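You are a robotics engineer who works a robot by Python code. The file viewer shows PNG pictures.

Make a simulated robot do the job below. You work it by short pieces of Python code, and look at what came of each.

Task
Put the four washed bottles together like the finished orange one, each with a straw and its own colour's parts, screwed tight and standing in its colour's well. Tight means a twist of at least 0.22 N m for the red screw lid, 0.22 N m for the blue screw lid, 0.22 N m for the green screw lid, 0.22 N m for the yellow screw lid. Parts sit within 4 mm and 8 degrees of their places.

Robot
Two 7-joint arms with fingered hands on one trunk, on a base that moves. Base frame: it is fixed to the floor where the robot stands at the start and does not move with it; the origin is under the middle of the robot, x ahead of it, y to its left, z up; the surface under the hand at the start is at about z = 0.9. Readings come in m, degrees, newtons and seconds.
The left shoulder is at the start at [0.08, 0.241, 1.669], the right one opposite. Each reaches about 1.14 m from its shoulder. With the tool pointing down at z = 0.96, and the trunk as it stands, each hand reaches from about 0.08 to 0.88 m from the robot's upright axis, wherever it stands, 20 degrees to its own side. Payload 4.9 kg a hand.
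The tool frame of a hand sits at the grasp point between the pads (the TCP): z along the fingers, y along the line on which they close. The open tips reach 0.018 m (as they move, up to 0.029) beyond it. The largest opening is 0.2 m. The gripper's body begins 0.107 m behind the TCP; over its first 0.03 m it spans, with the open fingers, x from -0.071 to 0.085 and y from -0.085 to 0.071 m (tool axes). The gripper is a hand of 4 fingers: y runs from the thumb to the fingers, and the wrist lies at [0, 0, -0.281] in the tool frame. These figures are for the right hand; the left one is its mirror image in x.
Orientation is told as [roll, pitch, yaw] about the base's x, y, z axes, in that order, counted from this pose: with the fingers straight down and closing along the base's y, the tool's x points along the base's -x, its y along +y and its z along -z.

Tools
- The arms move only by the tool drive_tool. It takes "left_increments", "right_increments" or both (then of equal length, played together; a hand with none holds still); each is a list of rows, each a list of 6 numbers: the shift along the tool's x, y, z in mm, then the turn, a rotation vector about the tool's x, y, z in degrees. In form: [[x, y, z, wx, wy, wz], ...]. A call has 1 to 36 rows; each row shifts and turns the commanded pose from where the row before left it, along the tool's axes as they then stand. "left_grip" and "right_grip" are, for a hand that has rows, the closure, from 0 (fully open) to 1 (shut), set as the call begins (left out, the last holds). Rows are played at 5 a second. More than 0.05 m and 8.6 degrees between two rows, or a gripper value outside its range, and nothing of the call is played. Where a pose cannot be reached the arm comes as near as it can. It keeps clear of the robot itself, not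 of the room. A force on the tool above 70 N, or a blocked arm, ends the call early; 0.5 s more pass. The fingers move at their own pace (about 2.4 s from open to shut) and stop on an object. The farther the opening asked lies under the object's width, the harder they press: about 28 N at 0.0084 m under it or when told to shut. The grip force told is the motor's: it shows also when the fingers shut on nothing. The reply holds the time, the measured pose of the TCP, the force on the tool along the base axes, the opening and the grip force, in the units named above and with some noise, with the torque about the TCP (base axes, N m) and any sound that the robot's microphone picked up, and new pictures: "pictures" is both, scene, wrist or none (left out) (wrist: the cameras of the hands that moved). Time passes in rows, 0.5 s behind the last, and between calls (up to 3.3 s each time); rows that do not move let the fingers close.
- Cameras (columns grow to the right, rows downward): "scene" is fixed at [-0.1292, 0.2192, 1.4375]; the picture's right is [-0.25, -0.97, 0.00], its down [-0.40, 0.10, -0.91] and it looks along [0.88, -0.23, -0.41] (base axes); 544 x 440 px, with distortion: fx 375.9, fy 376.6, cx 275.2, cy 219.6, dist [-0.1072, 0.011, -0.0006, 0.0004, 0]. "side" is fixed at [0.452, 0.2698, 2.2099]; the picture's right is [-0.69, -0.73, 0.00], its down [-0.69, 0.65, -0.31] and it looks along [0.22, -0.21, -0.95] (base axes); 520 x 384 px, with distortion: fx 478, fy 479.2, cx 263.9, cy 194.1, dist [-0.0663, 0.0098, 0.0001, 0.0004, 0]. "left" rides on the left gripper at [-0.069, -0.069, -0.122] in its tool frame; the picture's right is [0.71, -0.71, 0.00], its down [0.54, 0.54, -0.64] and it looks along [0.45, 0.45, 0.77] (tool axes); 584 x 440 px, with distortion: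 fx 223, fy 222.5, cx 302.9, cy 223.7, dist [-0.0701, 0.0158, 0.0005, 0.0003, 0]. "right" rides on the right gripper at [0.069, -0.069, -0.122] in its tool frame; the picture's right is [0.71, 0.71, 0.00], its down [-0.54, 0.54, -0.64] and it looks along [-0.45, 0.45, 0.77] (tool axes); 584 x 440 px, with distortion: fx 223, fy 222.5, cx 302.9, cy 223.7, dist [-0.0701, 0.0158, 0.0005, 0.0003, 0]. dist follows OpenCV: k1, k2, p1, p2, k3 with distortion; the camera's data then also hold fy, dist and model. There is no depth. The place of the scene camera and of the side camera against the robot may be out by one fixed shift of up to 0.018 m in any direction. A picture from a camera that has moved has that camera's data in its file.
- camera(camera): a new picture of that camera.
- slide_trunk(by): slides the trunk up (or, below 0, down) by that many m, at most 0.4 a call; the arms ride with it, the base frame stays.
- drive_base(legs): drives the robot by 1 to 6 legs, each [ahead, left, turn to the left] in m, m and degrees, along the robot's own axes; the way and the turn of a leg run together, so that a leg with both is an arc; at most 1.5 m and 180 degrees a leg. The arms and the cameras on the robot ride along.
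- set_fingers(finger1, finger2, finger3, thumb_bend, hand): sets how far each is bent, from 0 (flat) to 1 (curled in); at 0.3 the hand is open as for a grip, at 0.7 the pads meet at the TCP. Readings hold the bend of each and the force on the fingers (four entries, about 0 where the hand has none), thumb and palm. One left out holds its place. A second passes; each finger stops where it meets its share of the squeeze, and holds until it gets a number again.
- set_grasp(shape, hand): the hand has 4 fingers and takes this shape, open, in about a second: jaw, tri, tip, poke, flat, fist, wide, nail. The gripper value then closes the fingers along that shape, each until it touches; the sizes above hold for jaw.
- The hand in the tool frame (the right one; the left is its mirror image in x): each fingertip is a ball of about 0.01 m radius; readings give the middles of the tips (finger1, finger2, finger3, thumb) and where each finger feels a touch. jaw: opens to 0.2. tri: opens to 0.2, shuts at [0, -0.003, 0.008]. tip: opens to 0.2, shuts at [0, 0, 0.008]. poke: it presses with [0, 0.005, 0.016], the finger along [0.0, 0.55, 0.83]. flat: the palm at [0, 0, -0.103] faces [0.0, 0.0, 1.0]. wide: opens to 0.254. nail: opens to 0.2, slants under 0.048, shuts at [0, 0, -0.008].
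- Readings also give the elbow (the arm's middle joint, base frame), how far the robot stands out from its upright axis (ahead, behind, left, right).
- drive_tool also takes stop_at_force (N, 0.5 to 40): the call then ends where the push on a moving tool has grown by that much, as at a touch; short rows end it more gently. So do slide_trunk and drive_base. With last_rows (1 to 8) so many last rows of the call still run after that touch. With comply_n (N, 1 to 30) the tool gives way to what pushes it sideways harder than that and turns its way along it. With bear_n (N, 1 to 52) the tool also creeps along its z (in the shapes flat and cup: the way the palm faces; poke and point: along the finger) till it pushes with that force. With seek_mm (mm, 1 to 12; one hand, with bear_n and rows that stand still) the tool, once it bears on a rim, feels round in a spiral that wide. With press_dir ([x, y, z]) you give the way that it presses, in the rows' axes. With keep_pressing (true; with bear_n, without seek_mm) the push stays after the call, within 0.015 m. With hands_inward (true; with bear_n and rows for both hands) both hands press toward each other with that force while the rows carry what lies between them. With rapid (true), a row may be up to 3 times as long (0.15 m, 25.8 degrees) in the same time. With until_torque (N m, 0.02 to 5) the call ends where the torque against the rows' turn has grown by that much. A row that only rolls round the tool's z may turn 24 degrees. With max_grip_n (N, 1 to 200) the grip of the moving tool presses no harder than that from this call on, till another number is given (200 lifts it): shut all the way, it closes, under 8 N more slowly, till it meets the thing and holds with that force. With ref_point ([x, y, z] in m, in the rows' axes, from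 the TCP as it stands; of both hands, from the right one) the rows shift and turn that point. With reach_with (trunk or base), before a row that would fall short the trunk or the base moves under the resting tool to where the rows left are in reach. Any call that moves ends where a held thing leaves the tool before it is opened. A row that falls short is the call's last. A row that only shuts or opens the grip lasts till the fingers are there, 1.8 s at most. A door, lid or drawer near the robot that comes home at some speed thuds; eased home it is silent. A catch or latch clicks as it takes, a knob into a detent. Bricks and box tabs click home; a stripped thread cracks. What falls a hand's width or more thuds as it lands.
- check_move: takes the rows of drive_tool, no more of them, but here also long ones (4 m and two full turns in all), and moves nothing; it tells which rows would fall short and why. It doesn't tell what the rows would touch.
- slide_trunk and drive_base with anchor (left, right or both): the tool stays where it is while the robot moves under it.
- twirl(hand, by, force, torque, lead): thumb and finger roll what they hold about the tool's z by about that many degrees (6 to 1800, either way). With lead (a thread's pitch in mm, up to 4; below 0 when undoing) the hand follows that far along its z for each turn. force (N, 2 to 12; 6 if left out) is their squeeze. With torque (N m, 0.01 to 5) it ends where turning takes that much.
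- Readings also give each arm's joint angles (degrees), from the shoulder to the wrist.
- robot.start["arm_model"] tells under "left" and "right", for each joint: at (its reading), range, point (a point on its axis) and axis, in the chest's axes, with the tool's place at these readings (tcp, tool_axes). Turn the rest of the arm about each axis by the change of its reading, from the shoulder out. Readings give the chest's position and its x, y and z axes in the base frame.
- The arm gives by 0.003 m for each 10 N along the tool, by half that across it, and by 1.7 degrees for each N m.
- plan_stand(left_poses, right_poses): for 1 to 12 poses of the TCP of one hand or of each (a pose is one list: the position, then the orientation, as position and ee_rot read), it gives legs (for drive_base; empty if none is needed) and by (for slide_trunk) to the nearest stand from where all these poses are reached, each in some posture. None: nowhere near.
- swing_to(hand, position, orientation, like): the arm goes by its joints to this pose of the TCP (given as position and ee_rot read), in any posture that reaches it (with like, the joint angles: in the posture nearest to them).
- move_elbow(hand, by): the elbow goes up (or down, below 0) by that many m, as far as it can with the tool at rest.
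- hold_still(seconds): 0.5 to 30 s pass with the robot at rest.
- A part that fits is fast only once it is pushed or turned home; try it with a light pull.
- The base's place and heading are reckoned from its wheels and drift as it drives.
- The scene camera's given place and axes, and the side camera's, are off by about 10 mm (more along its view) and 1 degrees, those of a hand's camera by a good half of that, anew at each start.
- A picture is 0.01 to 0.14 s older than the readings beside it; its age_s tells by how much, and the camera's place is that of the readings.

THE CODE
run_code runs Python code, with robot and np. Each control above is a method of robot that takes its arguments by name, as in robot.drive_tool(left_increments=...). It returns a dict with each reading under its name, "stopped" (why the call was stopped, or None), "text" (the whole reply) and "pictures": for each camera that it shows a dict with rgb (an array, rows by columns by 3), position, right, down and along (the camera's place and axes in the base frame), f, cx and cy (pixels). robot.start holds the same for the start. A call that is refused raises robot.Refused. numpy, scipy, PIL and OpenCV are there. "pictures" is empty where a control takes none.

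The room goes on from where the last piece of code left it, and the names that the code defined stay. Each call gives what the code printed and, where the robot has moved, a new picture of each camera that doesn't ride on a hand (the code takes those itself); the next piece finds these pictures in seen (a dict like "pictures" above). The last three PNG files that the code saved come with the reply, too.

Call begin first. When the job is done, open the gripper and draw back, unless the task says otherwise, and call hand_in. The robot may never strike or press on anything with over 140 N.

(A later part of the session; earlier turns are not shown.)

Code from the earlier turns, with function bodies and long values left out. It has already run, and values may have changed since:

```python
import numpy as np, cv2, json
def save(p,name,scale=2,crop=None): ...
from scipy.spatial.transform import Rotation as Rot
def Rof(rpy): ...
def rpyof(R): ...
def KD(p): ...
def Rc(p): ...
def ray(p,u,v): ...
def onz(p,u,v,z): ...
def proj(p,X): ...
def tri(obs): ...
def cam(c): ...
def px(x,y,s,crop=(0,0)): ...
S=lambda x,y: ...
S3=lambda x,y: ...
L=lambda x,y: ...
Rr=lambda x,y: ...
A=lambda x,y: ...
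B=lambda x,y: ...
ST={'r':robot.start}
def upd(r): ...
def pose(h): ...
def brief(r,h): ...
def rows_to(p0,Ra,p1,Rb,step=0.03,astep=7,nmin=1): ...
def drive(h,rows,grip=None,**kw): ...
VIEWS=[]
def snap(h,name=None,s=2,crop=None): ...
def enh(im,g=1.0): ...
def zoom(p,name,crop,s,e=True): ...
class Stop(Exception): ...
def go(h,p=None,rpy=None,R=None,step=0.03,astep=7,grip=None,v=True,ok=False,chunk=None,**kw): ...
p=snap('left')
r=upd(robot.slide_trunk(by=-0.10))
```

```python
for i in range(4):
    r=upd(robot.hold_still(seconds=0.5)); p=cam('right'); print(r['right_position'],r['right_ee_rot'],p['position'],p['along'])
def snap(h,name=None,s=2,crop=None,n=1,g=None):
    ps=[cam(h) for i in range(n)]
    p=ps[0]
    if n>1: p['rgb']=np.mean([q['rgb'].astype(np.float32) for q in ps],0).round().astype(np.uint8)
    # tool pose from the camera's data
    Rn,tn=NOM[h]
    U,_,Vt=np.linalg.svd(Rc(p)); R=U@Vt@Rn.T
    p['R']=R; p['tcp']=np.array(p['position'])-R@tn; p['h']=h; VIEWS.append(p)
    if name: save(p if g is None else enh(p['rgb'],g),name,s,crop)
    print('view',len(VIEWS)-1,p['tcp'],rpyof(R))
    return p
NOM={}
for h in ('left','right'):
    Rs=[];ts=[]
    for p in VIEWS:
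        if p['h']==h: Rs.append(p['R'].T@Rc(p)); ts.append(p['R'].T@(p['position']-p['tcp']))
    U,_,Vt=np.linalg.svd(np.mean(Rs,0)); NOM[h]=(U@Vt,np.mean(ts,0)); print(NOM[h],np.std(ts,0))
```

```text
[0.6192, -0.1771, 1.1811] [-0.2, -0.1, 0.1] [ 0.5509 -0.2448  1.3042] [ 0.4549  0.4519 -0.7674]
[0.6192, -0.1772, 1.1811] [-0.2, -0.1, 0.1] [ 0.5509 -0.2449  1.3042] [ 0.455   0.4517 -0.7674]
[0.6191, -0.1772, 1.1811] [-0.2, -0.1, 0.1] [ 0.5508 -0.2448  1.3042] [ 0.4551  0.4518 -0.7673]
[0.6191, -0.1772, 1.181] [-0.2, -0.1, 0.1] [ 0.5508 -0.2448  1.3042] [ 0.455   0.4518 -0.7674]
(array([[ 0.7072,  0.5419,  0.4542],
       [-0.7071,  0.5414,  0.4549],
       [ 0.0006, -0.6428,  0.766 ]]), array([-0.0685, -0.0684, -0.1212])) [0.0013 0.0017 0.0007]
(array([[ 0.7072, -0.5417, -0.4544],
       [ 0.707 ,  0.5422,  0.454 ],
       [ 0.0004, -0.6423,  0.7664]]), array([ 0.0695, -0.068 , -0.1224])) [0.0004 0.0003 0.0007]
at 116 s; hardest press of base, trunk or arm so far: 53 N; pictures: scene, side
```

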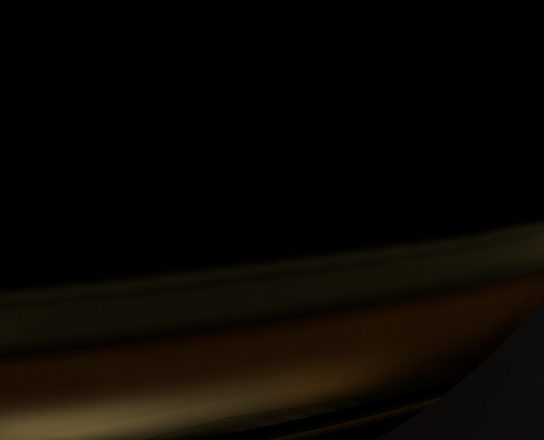

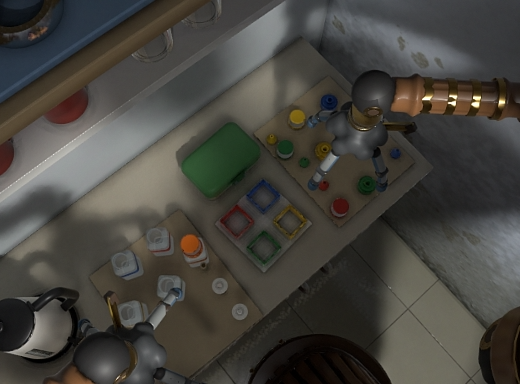

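```python
s=np.sqrt(.5);ca,sa=np.cos(np.radians(40)),np.sin(np.radians(40))
r=upd(robot.hold_still(seconds=0.5))
for h,sg in (('left',1),('right',-1)):
    p=cam(h);t,R=pose(h)
    al=np.array([sg*s*sa,s*sa,ca]);dn=np.array([sg*s*ca,s*ca,-sa]);rt=np.cross(dn,al)
    print(R.T@(p['position']-t),R.T@Rc(p)-np.array([rt,dn,al]).T)
    NOM[h]=(np.array([rt,dn,al]).T,np.array([-sg*0.0689,-0.0689,-0.122]))
def look(h,p=None,rpy=None,name=None,n=2,**kw):
    if p is not None or rpy is not None: go(h,p,rpy,v=False)
    upd(robot.hold_still(seconds=1.0))
    return snap(h,name,n=n,**kw)
N0=len(VIEWS)
upd(robot.set_grasp(shape='wide',hand='right'))
look('right',[0.66,-0.26,1.08],[0,0,-30],'a.png')
look('right',[0.74,-0.26,1.06],[0,0,60],'b.png')
look('right',[0.72,-0.22,1.06],[0,0,-120],'c.png')
print(ST['r']['text'])
```

```text
[-0.0685 -0.067  -0.1199] [[-0.0005  0.0005  0.0002]
 [-0.0005 -0.0004 -0.0002]
 [ 0.0002  0.0001  0.    ]]
[ 0.0682 -0.0679 -0.1231] [[-0.0021 -0.0029  0.0001]
 [ 0.0021 -0.0022 -0.0008]
 [-0.0018  0.0007  0.0006]]
view 20 [ 0.6603 -0.2609  1.08  ] [ -0.0954   0.0596 -30.1143]
view 21 [ 0.7408 -0.2606  1.0596] [ 0.1866 -0.1689 59.6967]
view 22 [ 0.7209 -0.2201  1.0599] [  -0.0571   -0.4855 -119.6748]
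clock: 139.3
left_position: [0.5959, 0.4543, 1.2019]
left_ee_rot: [0.1, 0.1, 19.9]
left_ft_force: [-0.3, 0.7, 0.1]
left_mean force: [-0.01, 0.01, -0.14]
left_wrist_torque: [-0.01, 0.03, -0.01]
left_opening: 0.2538
left_grip_force: 0.1
left_shape: wide
left_bend: [0.11, 0.11, 0.11, 0.0]
left_finger forces: [0.0, 0.1, 0.1, 0.0, 0.0, 0.0]
left_fingertips: [[-0.1377, -0.0004, -0.0092], [-0.0001, 0.1381, -0.0094], [0.1386, 0.0, -0.0087], [0.0001, -0.1371, -0.0122]]
left_joint angles: [48.2, 106.0, -112.6, 132.6, -93.2, 62.7, 11.9]
left_elbow: [0.4961, 0.8086, 1.6757]
right_position: [0.7209, -0.2201, 1.0609]
right_ee_rot: [-0.2, -0.3, -119.7]
right_ft_force: [-0.3, 0.9, 1.3]
right_mean force: [-0.12, 0.08, 0.05]
right_wrist_torque: [0.02, -0.01, 0.03]
right_opening: 0.2519
right_grip_force: 0.0
right_shape: wide
right_bend: [0.12, 0.12, 0.12, 0.0]
right_finger forces: [0.1, 0.0, 0.0, 0.0, 0.0, 0.0]
right_fingertips: [[0.1366, 0.0003, -0.0077], [-0.0001, 0.1366, -0.0071], [-0.1374, -0.0005, -0.0082], [-0.0002, -0.1366, -0.0121]]
right_joint angles: [74.9, 66.2, -96.4, 97.1, 65.3, -87.2, 54.0]
right_elbow: [0.3283, -0.3536, 1.3838]
trunk travel left (down, up): [-0.585, 0.255]
robot x, y, heading: [0.1011, 0.27, 0.1]
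stands out: [0.755, 0.3, 0.626, 0.712]
chest position: [0.106, 0.2694, 1.5676]
chest axes: [[1.0, 0.0008, -0.0041], [-0.0008, 1.0, 0.0009], [0.0041, -0.0009, 1.0]]
hardest press of base, trunk or arm so far: 53 N
stops so far: 2
at 139 s; hardest press of base, trunk or arm so far: 53 N; pictures: scene, side, a.png, b.png, c.png
```

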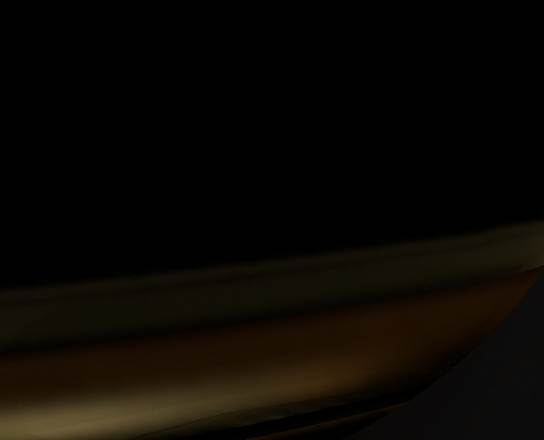

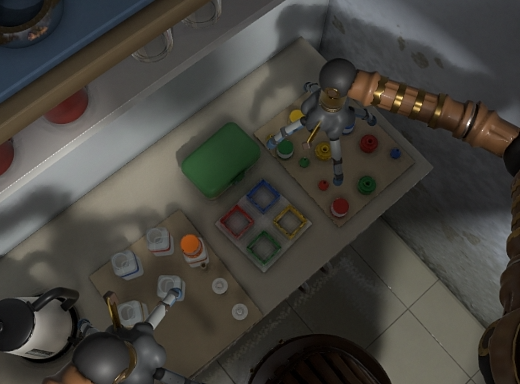

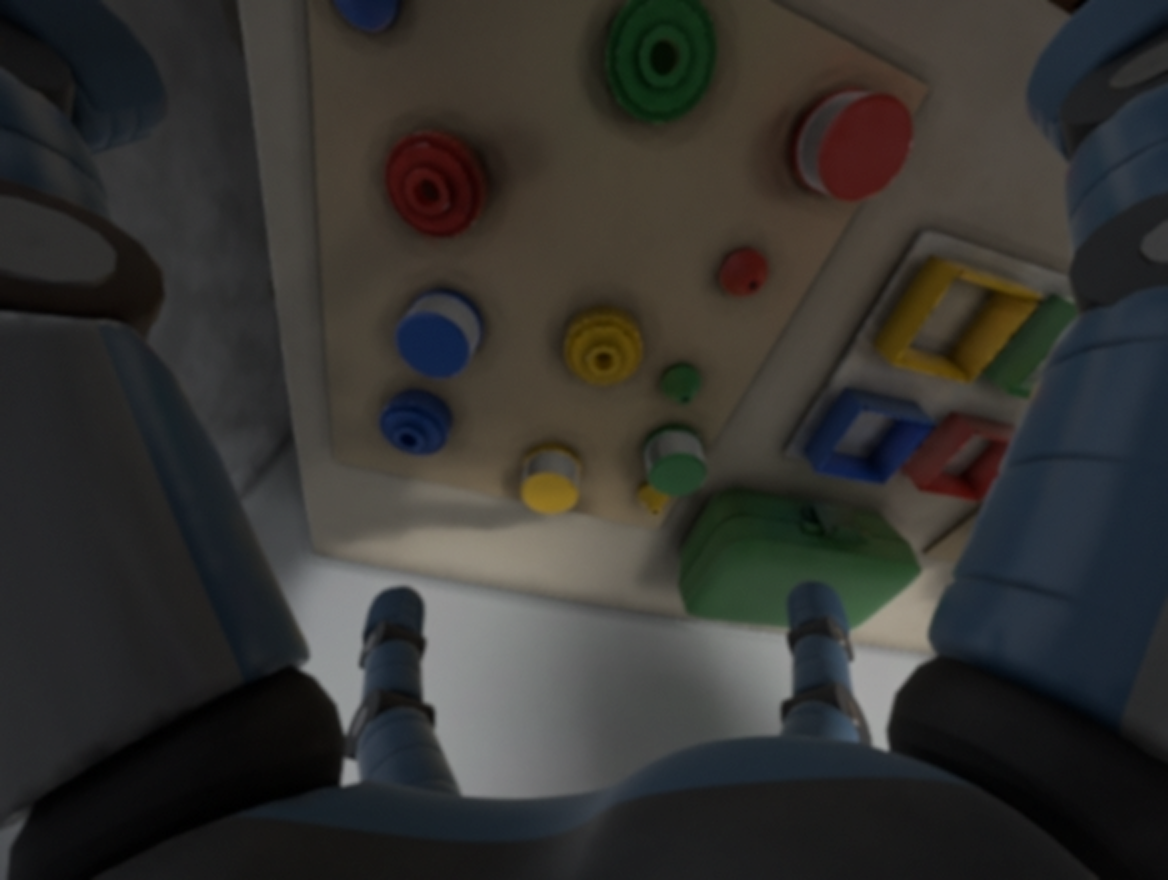

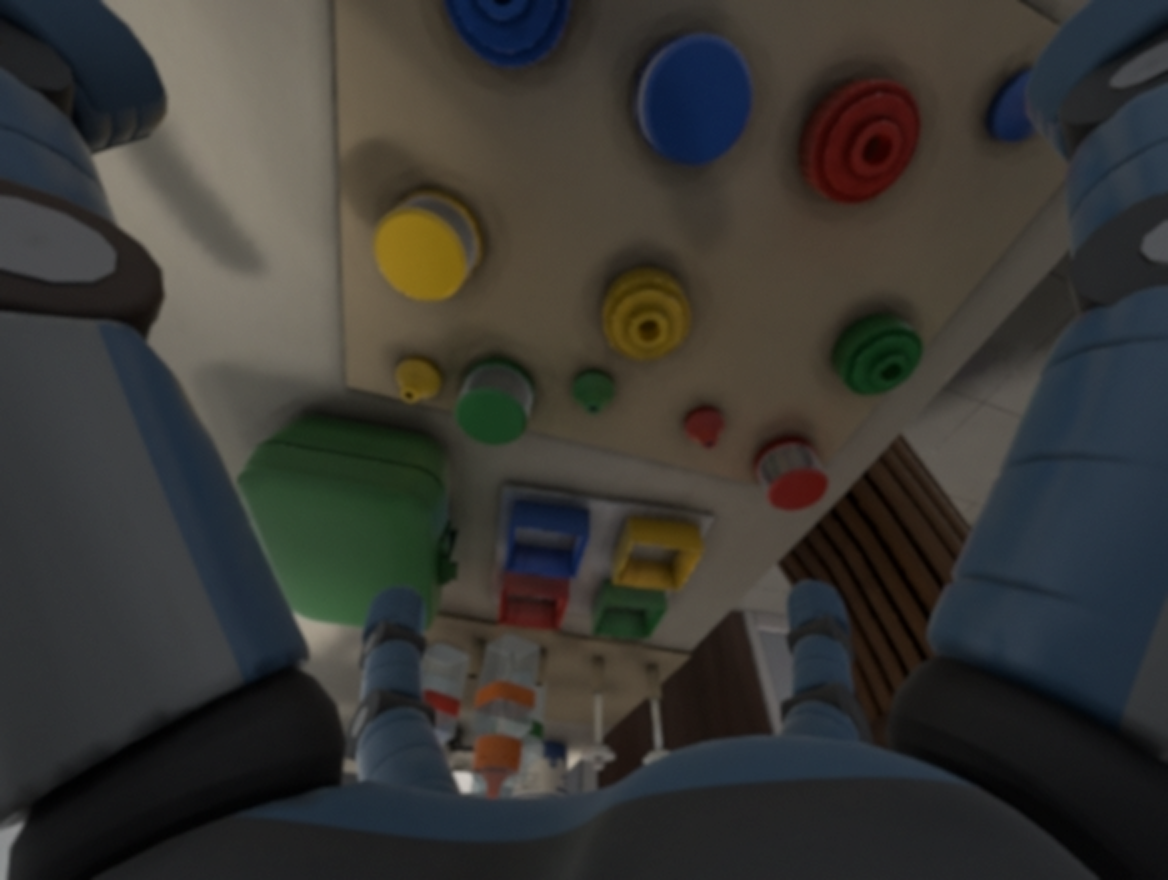

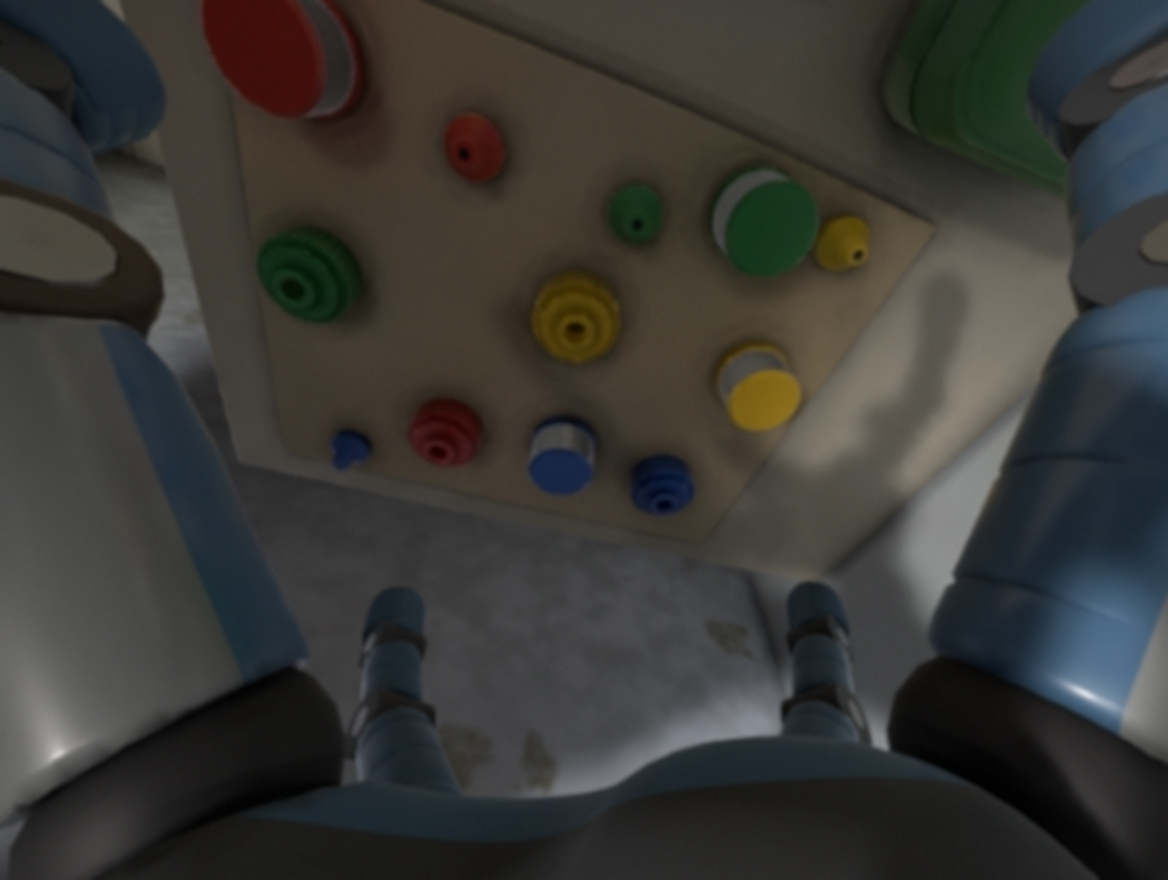

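```python
VIEWS[22]['rd']=pose('right')
def look(h,p=None,rpy=None,name=None,n=2,**kw):
    if p is not None or rpy is not None: go(h,p,rpy,v=False)
    upd(robot.hold_still(seconds=1.0))
    q=snap(h,name,n=n,**kw); q['rd']=pose(h); return q
look('right',[0.68,-0.13,1.08],[0,0,-175],'a.png')
go('right',[0.70,-0.10,1.10],[0,0,-80],v=False)
look('right',[0.70,-0.04,1.08],[0,0,-20],'b.png')
look('right',[0.70,-0.04,1.08],[0,0,50],'c.png')
```

```text
view 23 [ 0.6793 -0.1304  1.0775] [  -0.0627    0.23   -174.872 ]
view 24 [ 0.7    -0.041   1.0812] [ -0.1673  -0.2637 -20.1046]
view 25 [ 0.6986 -0.0404  1.083 ] [ 0.184  -0.2511 50.1573]
at 156 s; hardest press of base, trunk or arm so far: 53 N; pictures: scene, side, a.png, b.png, c.png
```

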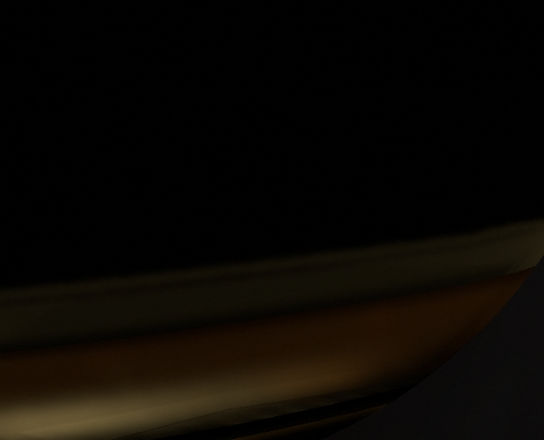

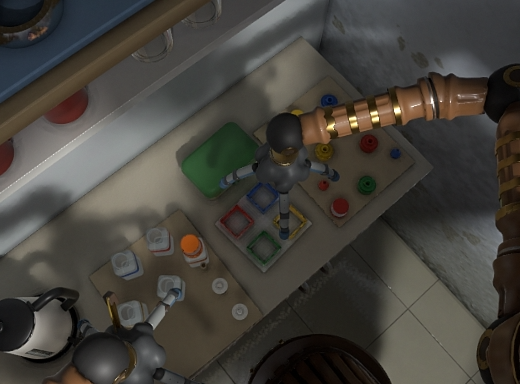

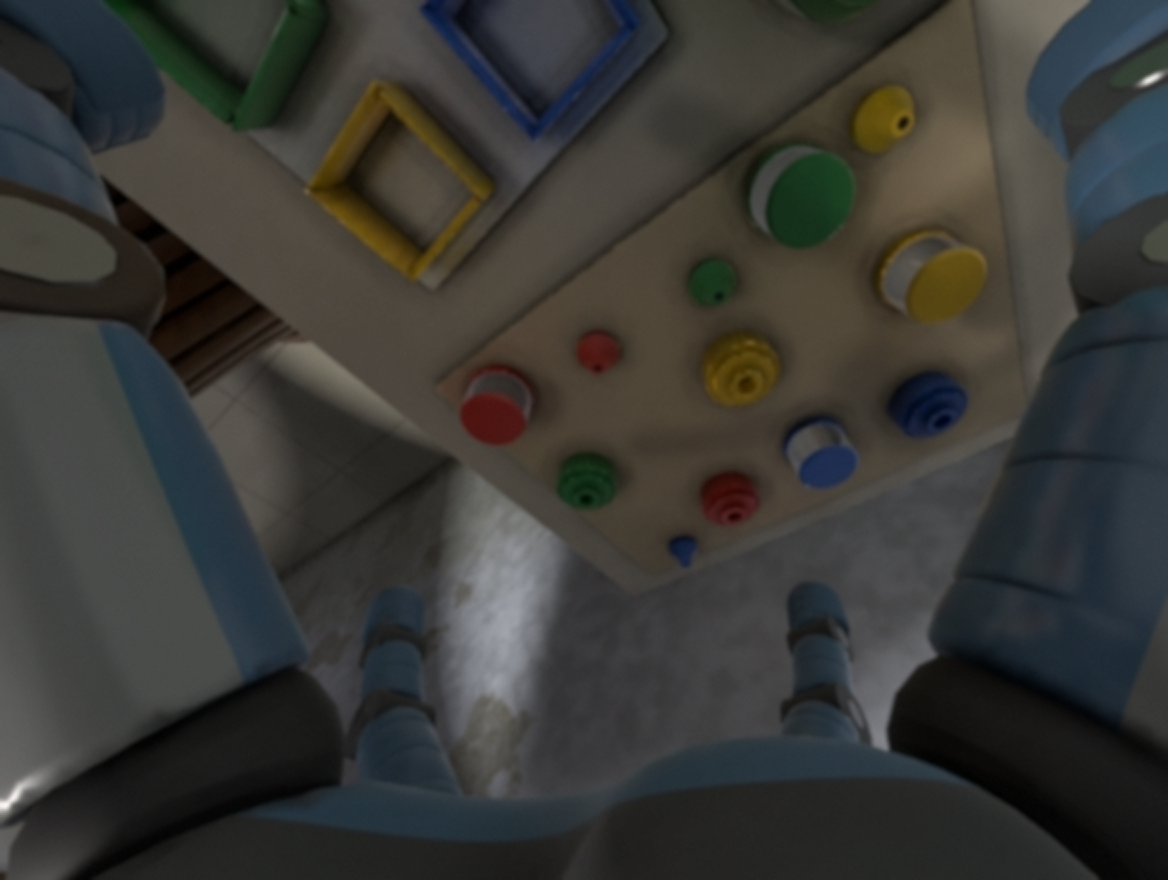

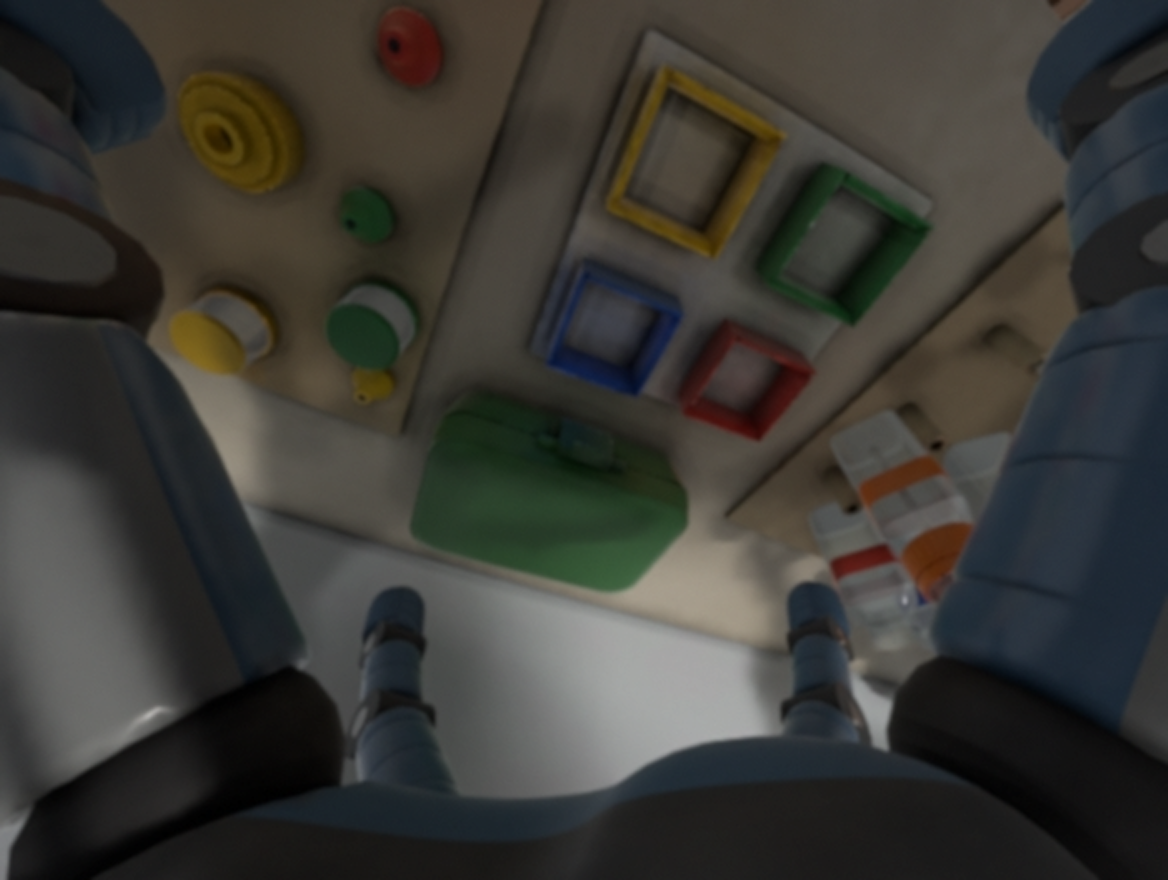

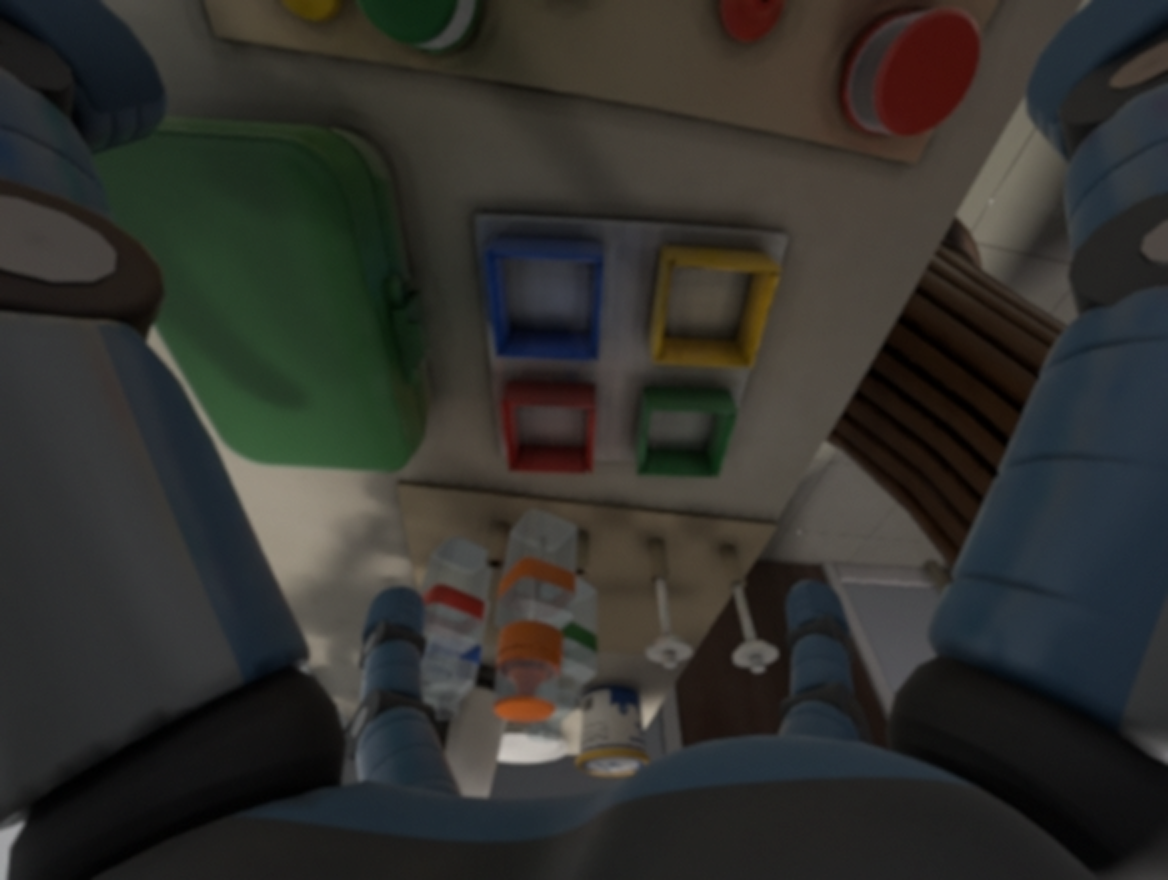

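```python
go('right',[0.58,-0.28,1.14],[0,0,0])
go('left',[0.62,0.25,1.17],[0,0,0],v=False)
look('left',[0.70,0.08,1.12],[0,0,-45],'a.png')
look('left',[0.72,0.06,1.12],[0,0,45],'b.png')
go('left',[0.70,0.06,1.12],[0,0,130],v=False)
look('left',[0.72,0.03,1.10],[0,0,215],'c.png')
print(ST['r']['left_joint angles'])
```

```text
right t=160.0 pos [ 0.5803 -0.2807  1.1416] rot [0.2, 0.1, 0.1] F [0.2, -0.1, -0.4] T [0.0, 0.01, 0.0] open 0.2519 gf 0.1 stop None
   elbow [0.2043, -0.4173, 1.5433] out [0.64, 0.3, 0.625, 0.766] q [91.8, 89.1, -108.8, 116.6, 80.6, -73.6, -63.7]
view 26 [0.6986 0.0817 1.1188] [ -0.1468  -0.0971 -45.0969]
view 27 [0.7199 0.0618 1.1186] [ 0.2678 -0.1916 44.7424]
left hand would fall short: row 13 (row 13: joint 5, 7 at its end (1 is at the shoulder); short by 0.002 m and 4.0 degrees; another posture of the arm reaches the last pose; with reach_with the robot looks for a place from which the rows are in reach)
left fingertips at the last pose, as now bent (base frame): [[0.608, -0.049, 1.108], [0.8, -0.083, 1.109], [0.834, 0.109, 1.109], [0.642, 0.142, 1.111]]
Traceback (most recent call last):
  File "code24", line 7, in <module>
    look('left',[0.72,0.03,1.10],[0,0,215],'c.png')
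    ~~~~^^^^^^^^^^^^^^^^^^^^^^^^^^^^^^^^^^^^^^^^^^^
  File "code23", line 4, in look
    if p is not None or rpy is not None: go(h,p,rpy,v=False)
                                         ~~^^^^^^^^^^^^^^^^^
  File "code15", line 10, in go
    if 'every row is in reach' not in c['text']: print(c['text']); raise Stop('reach')
                                                                   ^^^^^^^^^^^^^^^^^^^
Stop: reach
at 172 s; hardest press of base, trunk or arm so far: 53 N; pictures: scene, side, a.png, b.png
```

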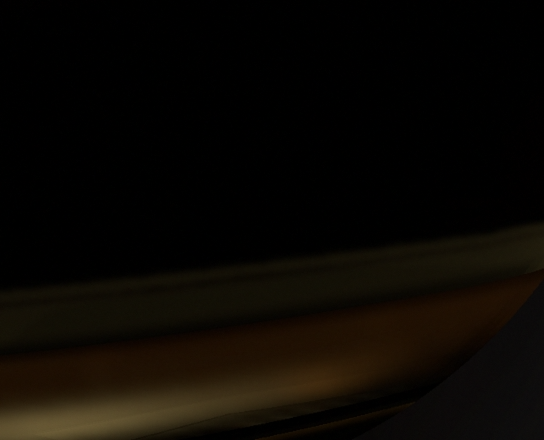

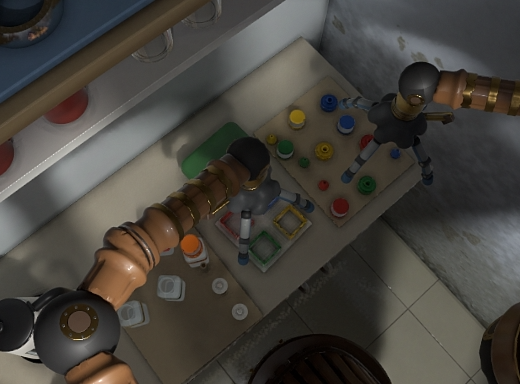

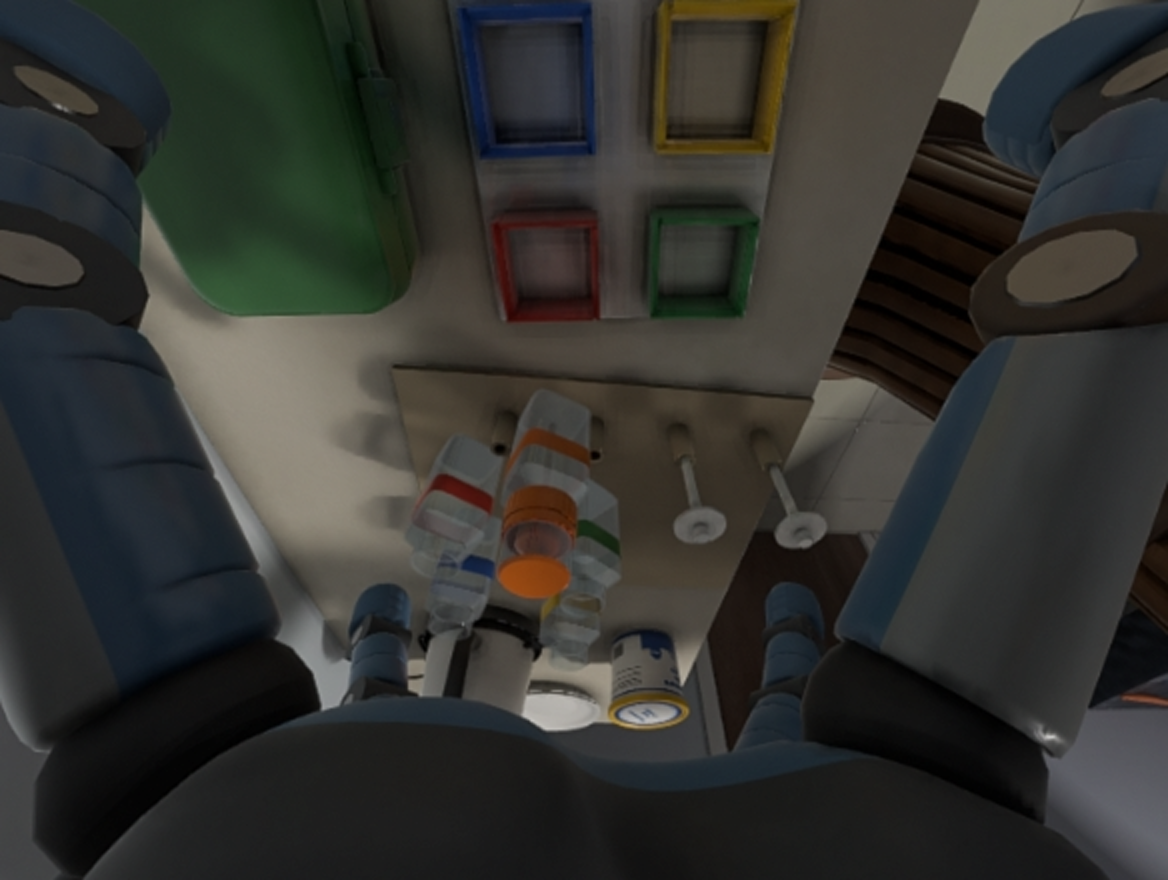

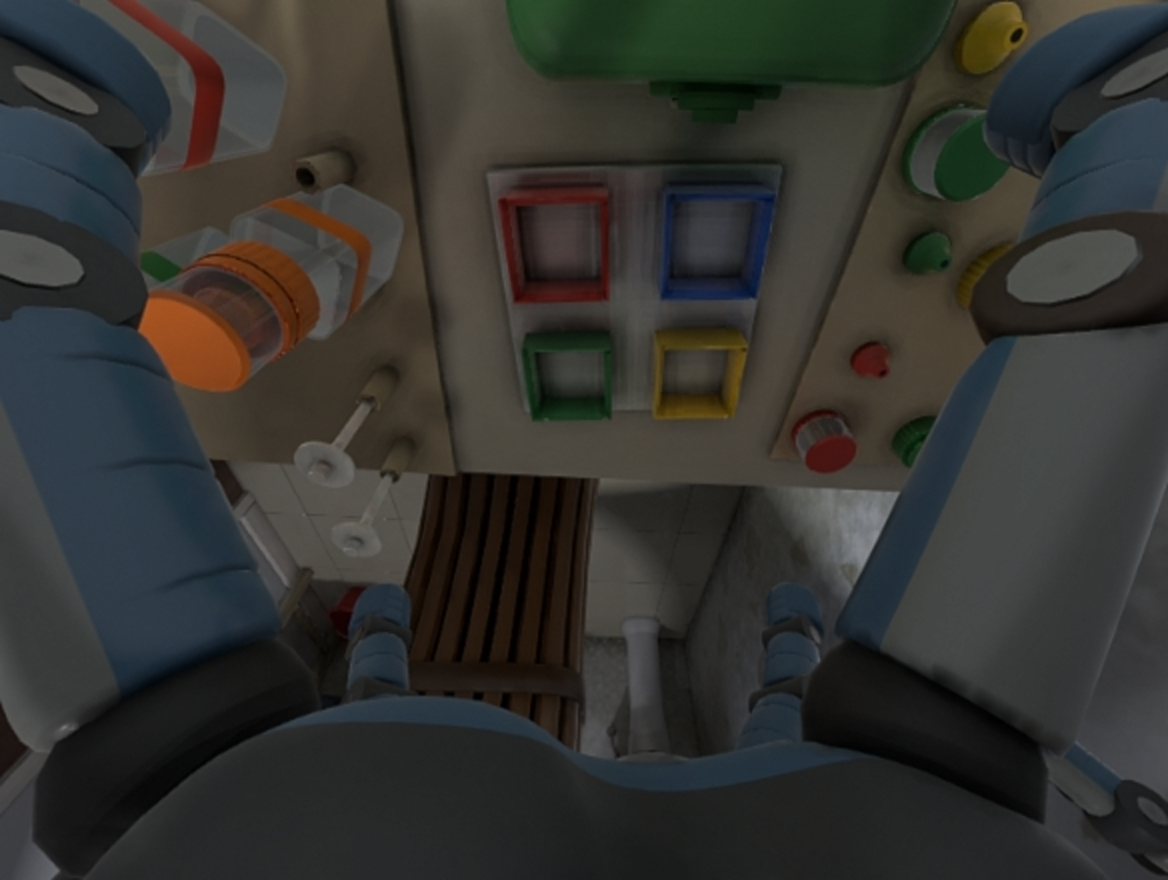

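```python
look('left',[0.72,0.04,1.10],[0,0,135],'a.png')
q=look('left',[0.76,0.02,1.05],[0,0,195],'b.png',n=4,g=0.8)
zoom(q,'c.png',(200,130,420,300),5)
print(ST['r']['left_joint angles'])
```

```text
view 28 [0.7196 0.0414 1.1014] [ -0.1531   0.2783 135.2052]
view 29 [0.7605 0.0208 1.0483] [  -0.1867    0.096  -165.233 ]
[-19.9, 92.4, -134.8, 58.8, -61.0, 54.5, 173.0]
at 178 s; hardest press of base, trunk or arm so far: 53 N; pictures: scene, side, a.png, b.png, c.png
```

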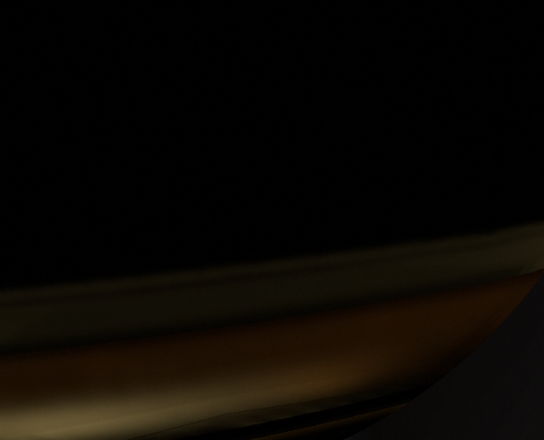

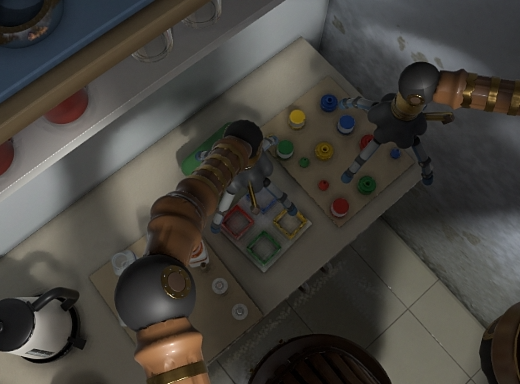

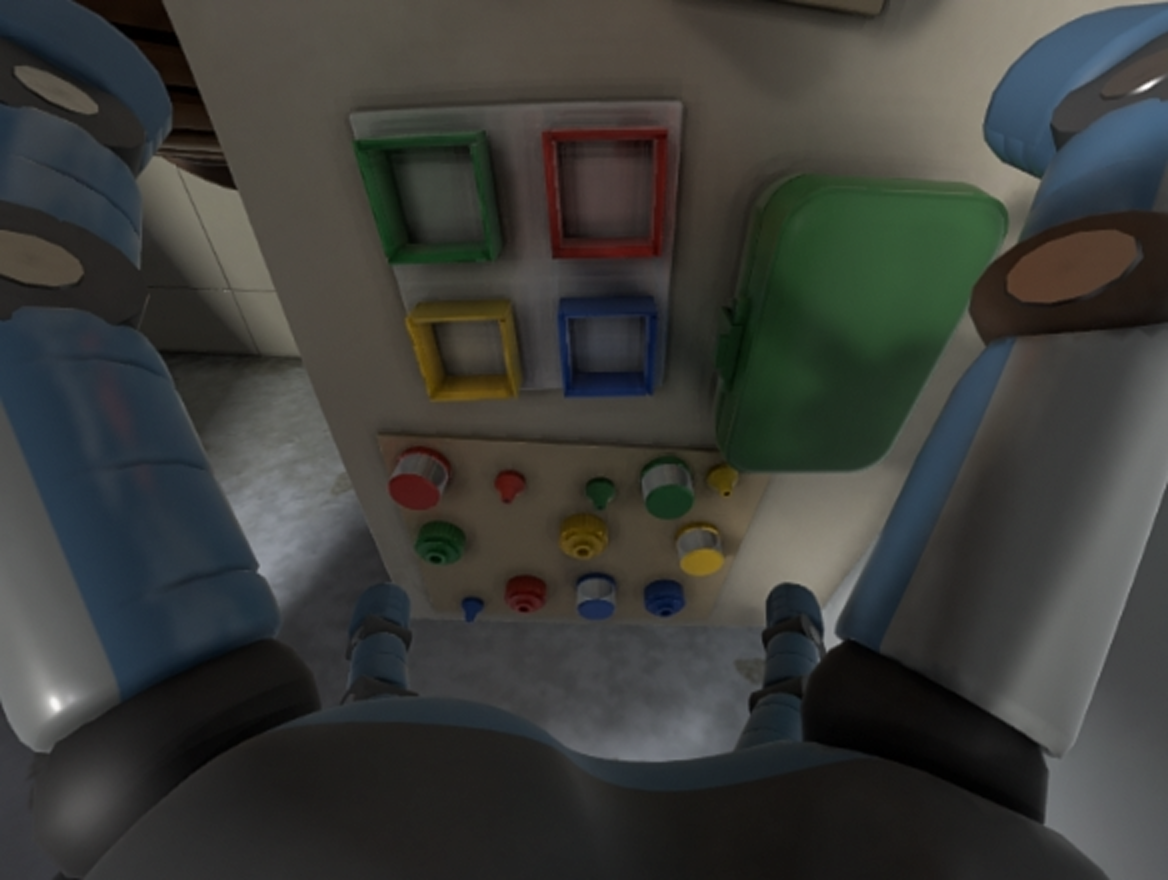

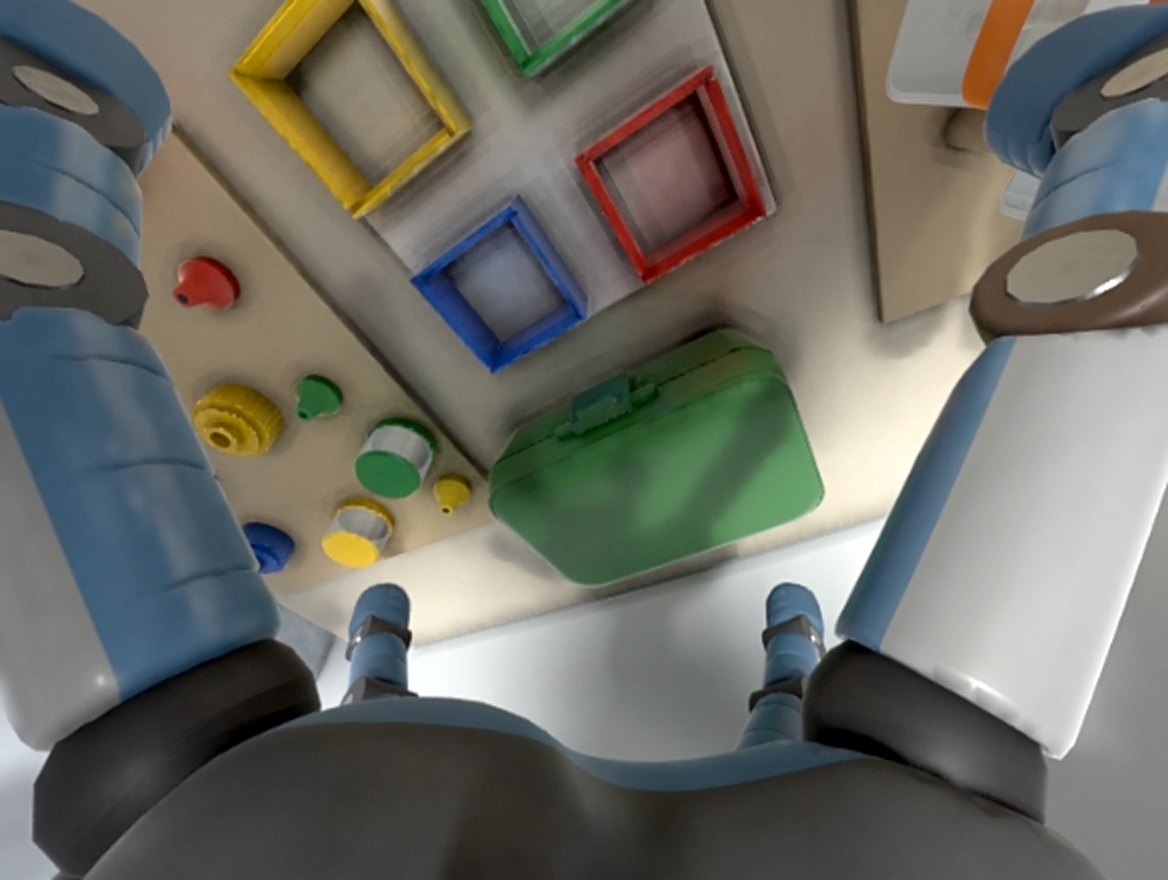

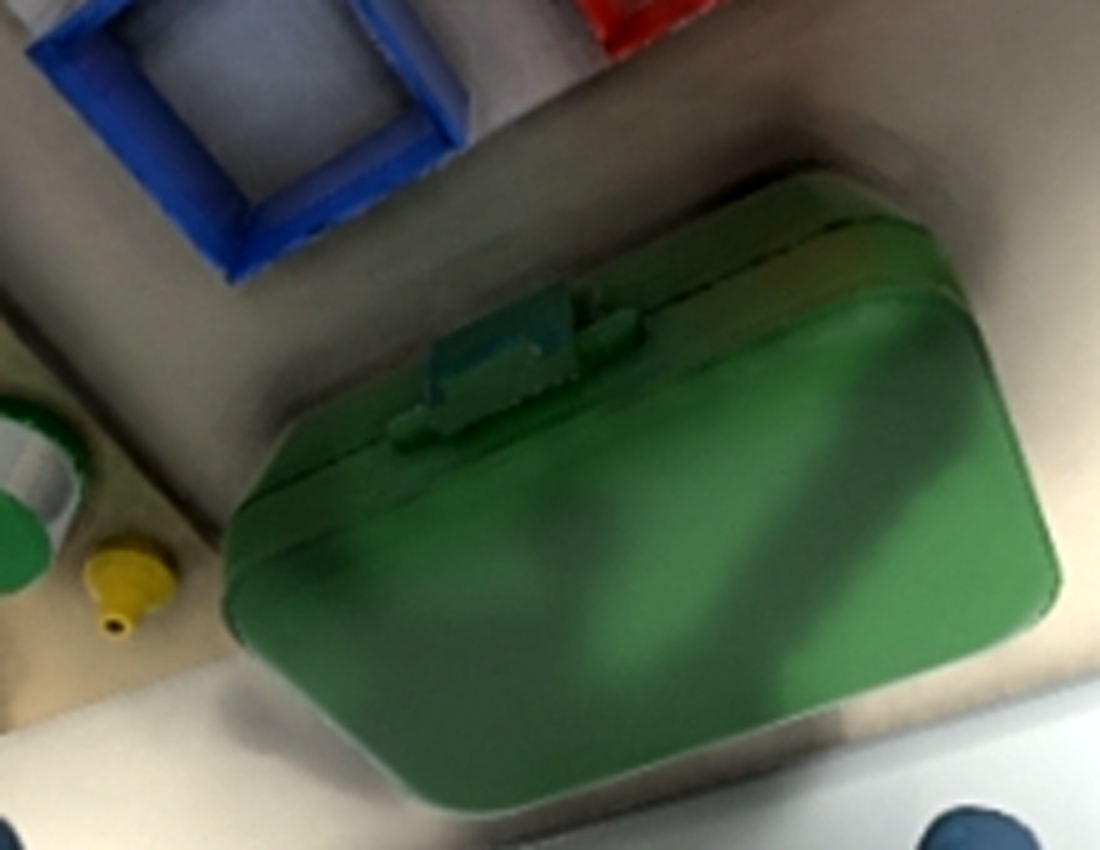

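```python
OBS={
20:dict(gl=(663,58),rl=(428,190),yl=(603,358),bl=(408,439),rc=(867,146),bc=(436,342),yc=(550,490),gc=(677,473),rs=(753,286),gs=(684,398),ys=(655,510),mFL=(929,88),tFR=(925,230),tBR=(787,453)),
21:dict(bc=(697,99),rl=(877,149),yl=(648,328),gl=(889,370),yc=(421,254),gc=(493,416),rc=(798,487),ys=(408,395),gs=(593,408),rs=(708,442),mBL=(347,388),tBR=(503,484),tFR=(714,516)),
22:dict(rs=(464,153),gs=(637,224),ys=(858,255),gl=(293,288),yl=(575,328),rl=(438,452),bl=(663,504),gc=(771,228),yc=(763,400),bc=(561,471),mBL=(936,229)),
23:dict(ys=(904,123),gs=(718,296),rs=(598,368),yl=(746,384),gl=(586,498),rl=(735,517),bl=(942,420),gc=(811,200),yc=(946,285),rc=(494,418),bc=(827,466),mFL=(436,386),tFR=(436,289),tBR=(668,33),y3=(311,190),y4=(414,277),y1=(494,190),b4=(534,137),b3=(424,11),bs=(687,564)),
24:dict(yl=(216,139),rs=(394,46),gs=(349,223),ys=(361,398),gc=(362,336),yc=(207,343),mBL=(402,433),tFR=(650,31),tFL=(932,203),tBR=(531,349),y4=(667,69),y3=(785,135),y2=(713,255),y1=(608,209),g3=(930,228),g2=(852,324),r2=(760,439),r1=(682,412),b1=(547,363),b2=(637,394),lBR=(727,515)),
25:dict(rc=(928,72),mBL=(215,37),mFL=(917,163),tBR=(476,213),tFR=(788,232),lBR=(399,483),lFR=(778,522),y4=(780,264),y3=(755,366),y2=(652,362),b2=(497,357),b3=(598,359),r2=(509,471),r3=(592,472),g2=(638,474),g3=(721,476),oc=(524,708)),
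26:dict(b2=(480,158),b3=(595,155),y2=(655,152),y3=(773,153),r2=(506,321),r3=(599,320),g2=(651,318),g3=(745,317),r1=(492,222),r4=(598,221),g1=(650,220),g4=(760,219),lBR=(393,367),lFR=(813,398),oc=(534,575),s2=(699,524),s1=(801,529),h4=(498,450),h3=(596,456)),
27:dict(tBL=(487,170),tBR=(783,165),r2=(500,197),r3=(514,303),r4=(608,301),r1=(609,195),b2=(663,194),b3=(662,299),b4=(757,298),b1=(776,192),g3=(532,420),g4=(611,419),y3=(655,418),y4=(734,417),lFR=(457,474),mFL=(773,458),rc=(830,454),ys=(1016,35),gs=(944,264),rs=(884,373),s2=(324,463),s1=(356,539),h4=(304,177)),
28:dict(tFL=(350,113),tBL=(683,101),g3=(355,142),g4=(388,264),g1=(494,261),r3=(543,131),r2=(668,129),r1=(660,256),r4=(553,258),y4=(431,401),y1=(516,398),b4=(565,396),b1=(654,395),mFL=(378,434),rc=(415,487),gc=(669,496),yc=(702,559),bc=(597,606),gl=(436,559),yl=(582,551),rl=(523,607),bl=(666,611),rs=(507,501),gs=(600,508),ys=(727,493),bs=(471,619),lBR=(881,14)),
29:dict(y4=(231,73),y1=(357,218),y2=(470,129),b4=(412,281),b1=(494,373),b2=(586,316),r4=(575,160),r1=(646,283),r2=(765,213),r3=(712,66),g1=(527,76),lBR=(884,321),yl=(219,437),rs=(180,297),gs=(304,416),ys=(446,510),gc=(388,474),yc=(350,548),tBL=(776,208)),
}
# corner naming: 1=back-right,2=back-left,3=front-left,4=front-right
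OBS[23].update(y3=(311,190)); 
OBS[23]={k:v for k,v in OBS[23].items() if k not in('y3','y4','y1','b4','b3')}
from scipy.optimize import least_squares
CAL={'left':np.zeros(6),'right':np.zeros(6)}
def ccam(p,cal=None,dp=None,src='cam'):
    h=p['h']; c=CAL[h] if cal is None else cal
    Rn,tn=NOM[h]
    t,R=(p['tcp'],p['R']) if (src=='cam' or 'rd' not in p) else p['rd']
    if dp is not None: t=t+dp[:3]; R=Rot.from_rotvec(dp[3:]).as_matrix()@R
    Rw=R@Rot.from_rotvec(c[3:]).as_matrix()@Rn
    q=dict(p); q['position']=t+R@(tn+c[:3]); q['right'],q['down'],q['along']=Rw.T
    return q
names=sorted({k for o in OBS.values() for k in o if sum(k in oo for oo in OBS.values())>=2})
def BA(src='cam',free=False):
    X0=np.array([tri([(VIEWS[i],*px(*o[k],2)) for i,o in OBS.items() if k in o])[0] for k in names])
    ids=list(OBS)
    def res(x,det=False):
        X=x[12:12+3*len(names)].reshape(-1,3);out=[];D={}
        for j,(i,o) in enumerate(OBS.items()):
            p=VIEWS[i];dp=x[12+3*len(names)+6*j:][:6] if free else None
            q=ccam(p,x[:6] if p['h']=='left' else x[6:12],dp,src)
            ks=[k for k in o if k in names]
            e=proj(q,X[[names.index(k) for k in ks]])-np.array([px(*o[k],2) for k in ks])
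            out.append(e.ravel()); D[i]=dict(zip(ks,e))
            if free: out.append(np.r_[dp[:3]/0.001,dp[3:]/np.radians(0.15)]*0.5)
        if det: return D
        out.append(x[:12]/np.tile([.006]*3+[.012]*3,2)*0.5)
        return np.concatenate(out)
    x0=np.r_[np.zeros(12),X0.ravel(),np.zeros(6*len(ids) if free else 0)]
    s=least_squares(res,x0,loss='soft_l1',f_scale=0.7,x_scale=0.001,max_nfev=25)
    D=res(s.x,True)
    print(src,free,'cost',s.cost,'calL',s.x[:3]*1000,np.degrees(s.x[3:6]),'calR',s.x[6:9]*1000,np.degrees(s.x[9:12]))
    for i,d in D.items(): print(i,'rms %.2f'%np.sqrt(np.mean([e@e for e in d.values()])),{k:np.round(e,1).tolist() for k,e in d.items() if np.linalg.norm(e)>1.8})
    return s.x
x=BA('cam'); x2=BA('rd')
```

```text
cam False cost 60.54612460749569 calL [ 2.0896 -3.1957 -4.7504] [ 0.3245  0.7067 -0.9933] calR [-4.3991  1.2825  1.1969] [-1.0274  0.3626  0.067 ]
20 rms 0.95 {}
21 rms 0.54 {}
22 rms 1.04 {'yl': [-0.4, 2.3]}
23 rms 0.98 {'tFR': [-1.9, 0.2]}
24 rms 1.68 {'yl': [2.0, -1.3], 'y4': [0.3, -3.0], 'g3': [3.2, -0.7], 'g2': [1.9, 0.2], 'b2': [1.9, 0.8]}
25 rms 1.40 {'mFL': [-1.9, -0.8], 'y3': [-2.3, 0.3], 'y2': [-1.0, -2.5], 'g3': [-2.3, 0.1]}
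26 rms 0.93 {'y3': [-1.1, -1.4], 'g3': [-2.0, -0.3], 'g1': [1.9, -0.1]}
27 rms 0.58 {}
28 rms 0.93 {'rc': [-0.7, 2.1], 'gc': [0.0, 2.2], 'lBR': [-1.9, -0.4]}
29 rms 0.88 {'rs': [1.8, 1.0]}
rd False cost 58.66465466479313 calL [  2.6621  -2.7302 -10.4465] [ 0.321   0.7575 -0.9011] calR [-4.2825  1.6643 -5.465 ] [-0.9872  0.277   0.1339]
20 rms 0.93 {}
21 rms 0.59 {}
22 rms 0.95 {'yl': [-0.2, 1.9], 'mBL': [-0.4, -1.8]}
23 rms 0.76 {}
24 rms 1.23 {'yl': [1.2, -1.9], 'tFR': [-0.7, -2.0], 'g3': [2.0, -1.0]}
25 rms 1.62 {'tBR': [-1.7, 1.0], 'y4': [-1.6, 2.7], 'y3': [-2.4, 0.6], 'y2': [-1.2, -1.8], 'g3': [-2.6, 0.5]}
26 rms 0.95 {'g3': [-2.5, -0.2]}
27 rms 0.83 {'b2': [2.8, 0.2]}
28 rms 0.91 {'rc': [-1.4, 1.6], 'lBR': [-2.0, -0.4]}
29 rms 0.98 {'y2': [-3.2, -0.2]}
at 178 s; hardest press of base, trunk or arm so far: 53 N; pictures: none, as the robot has not moved
```

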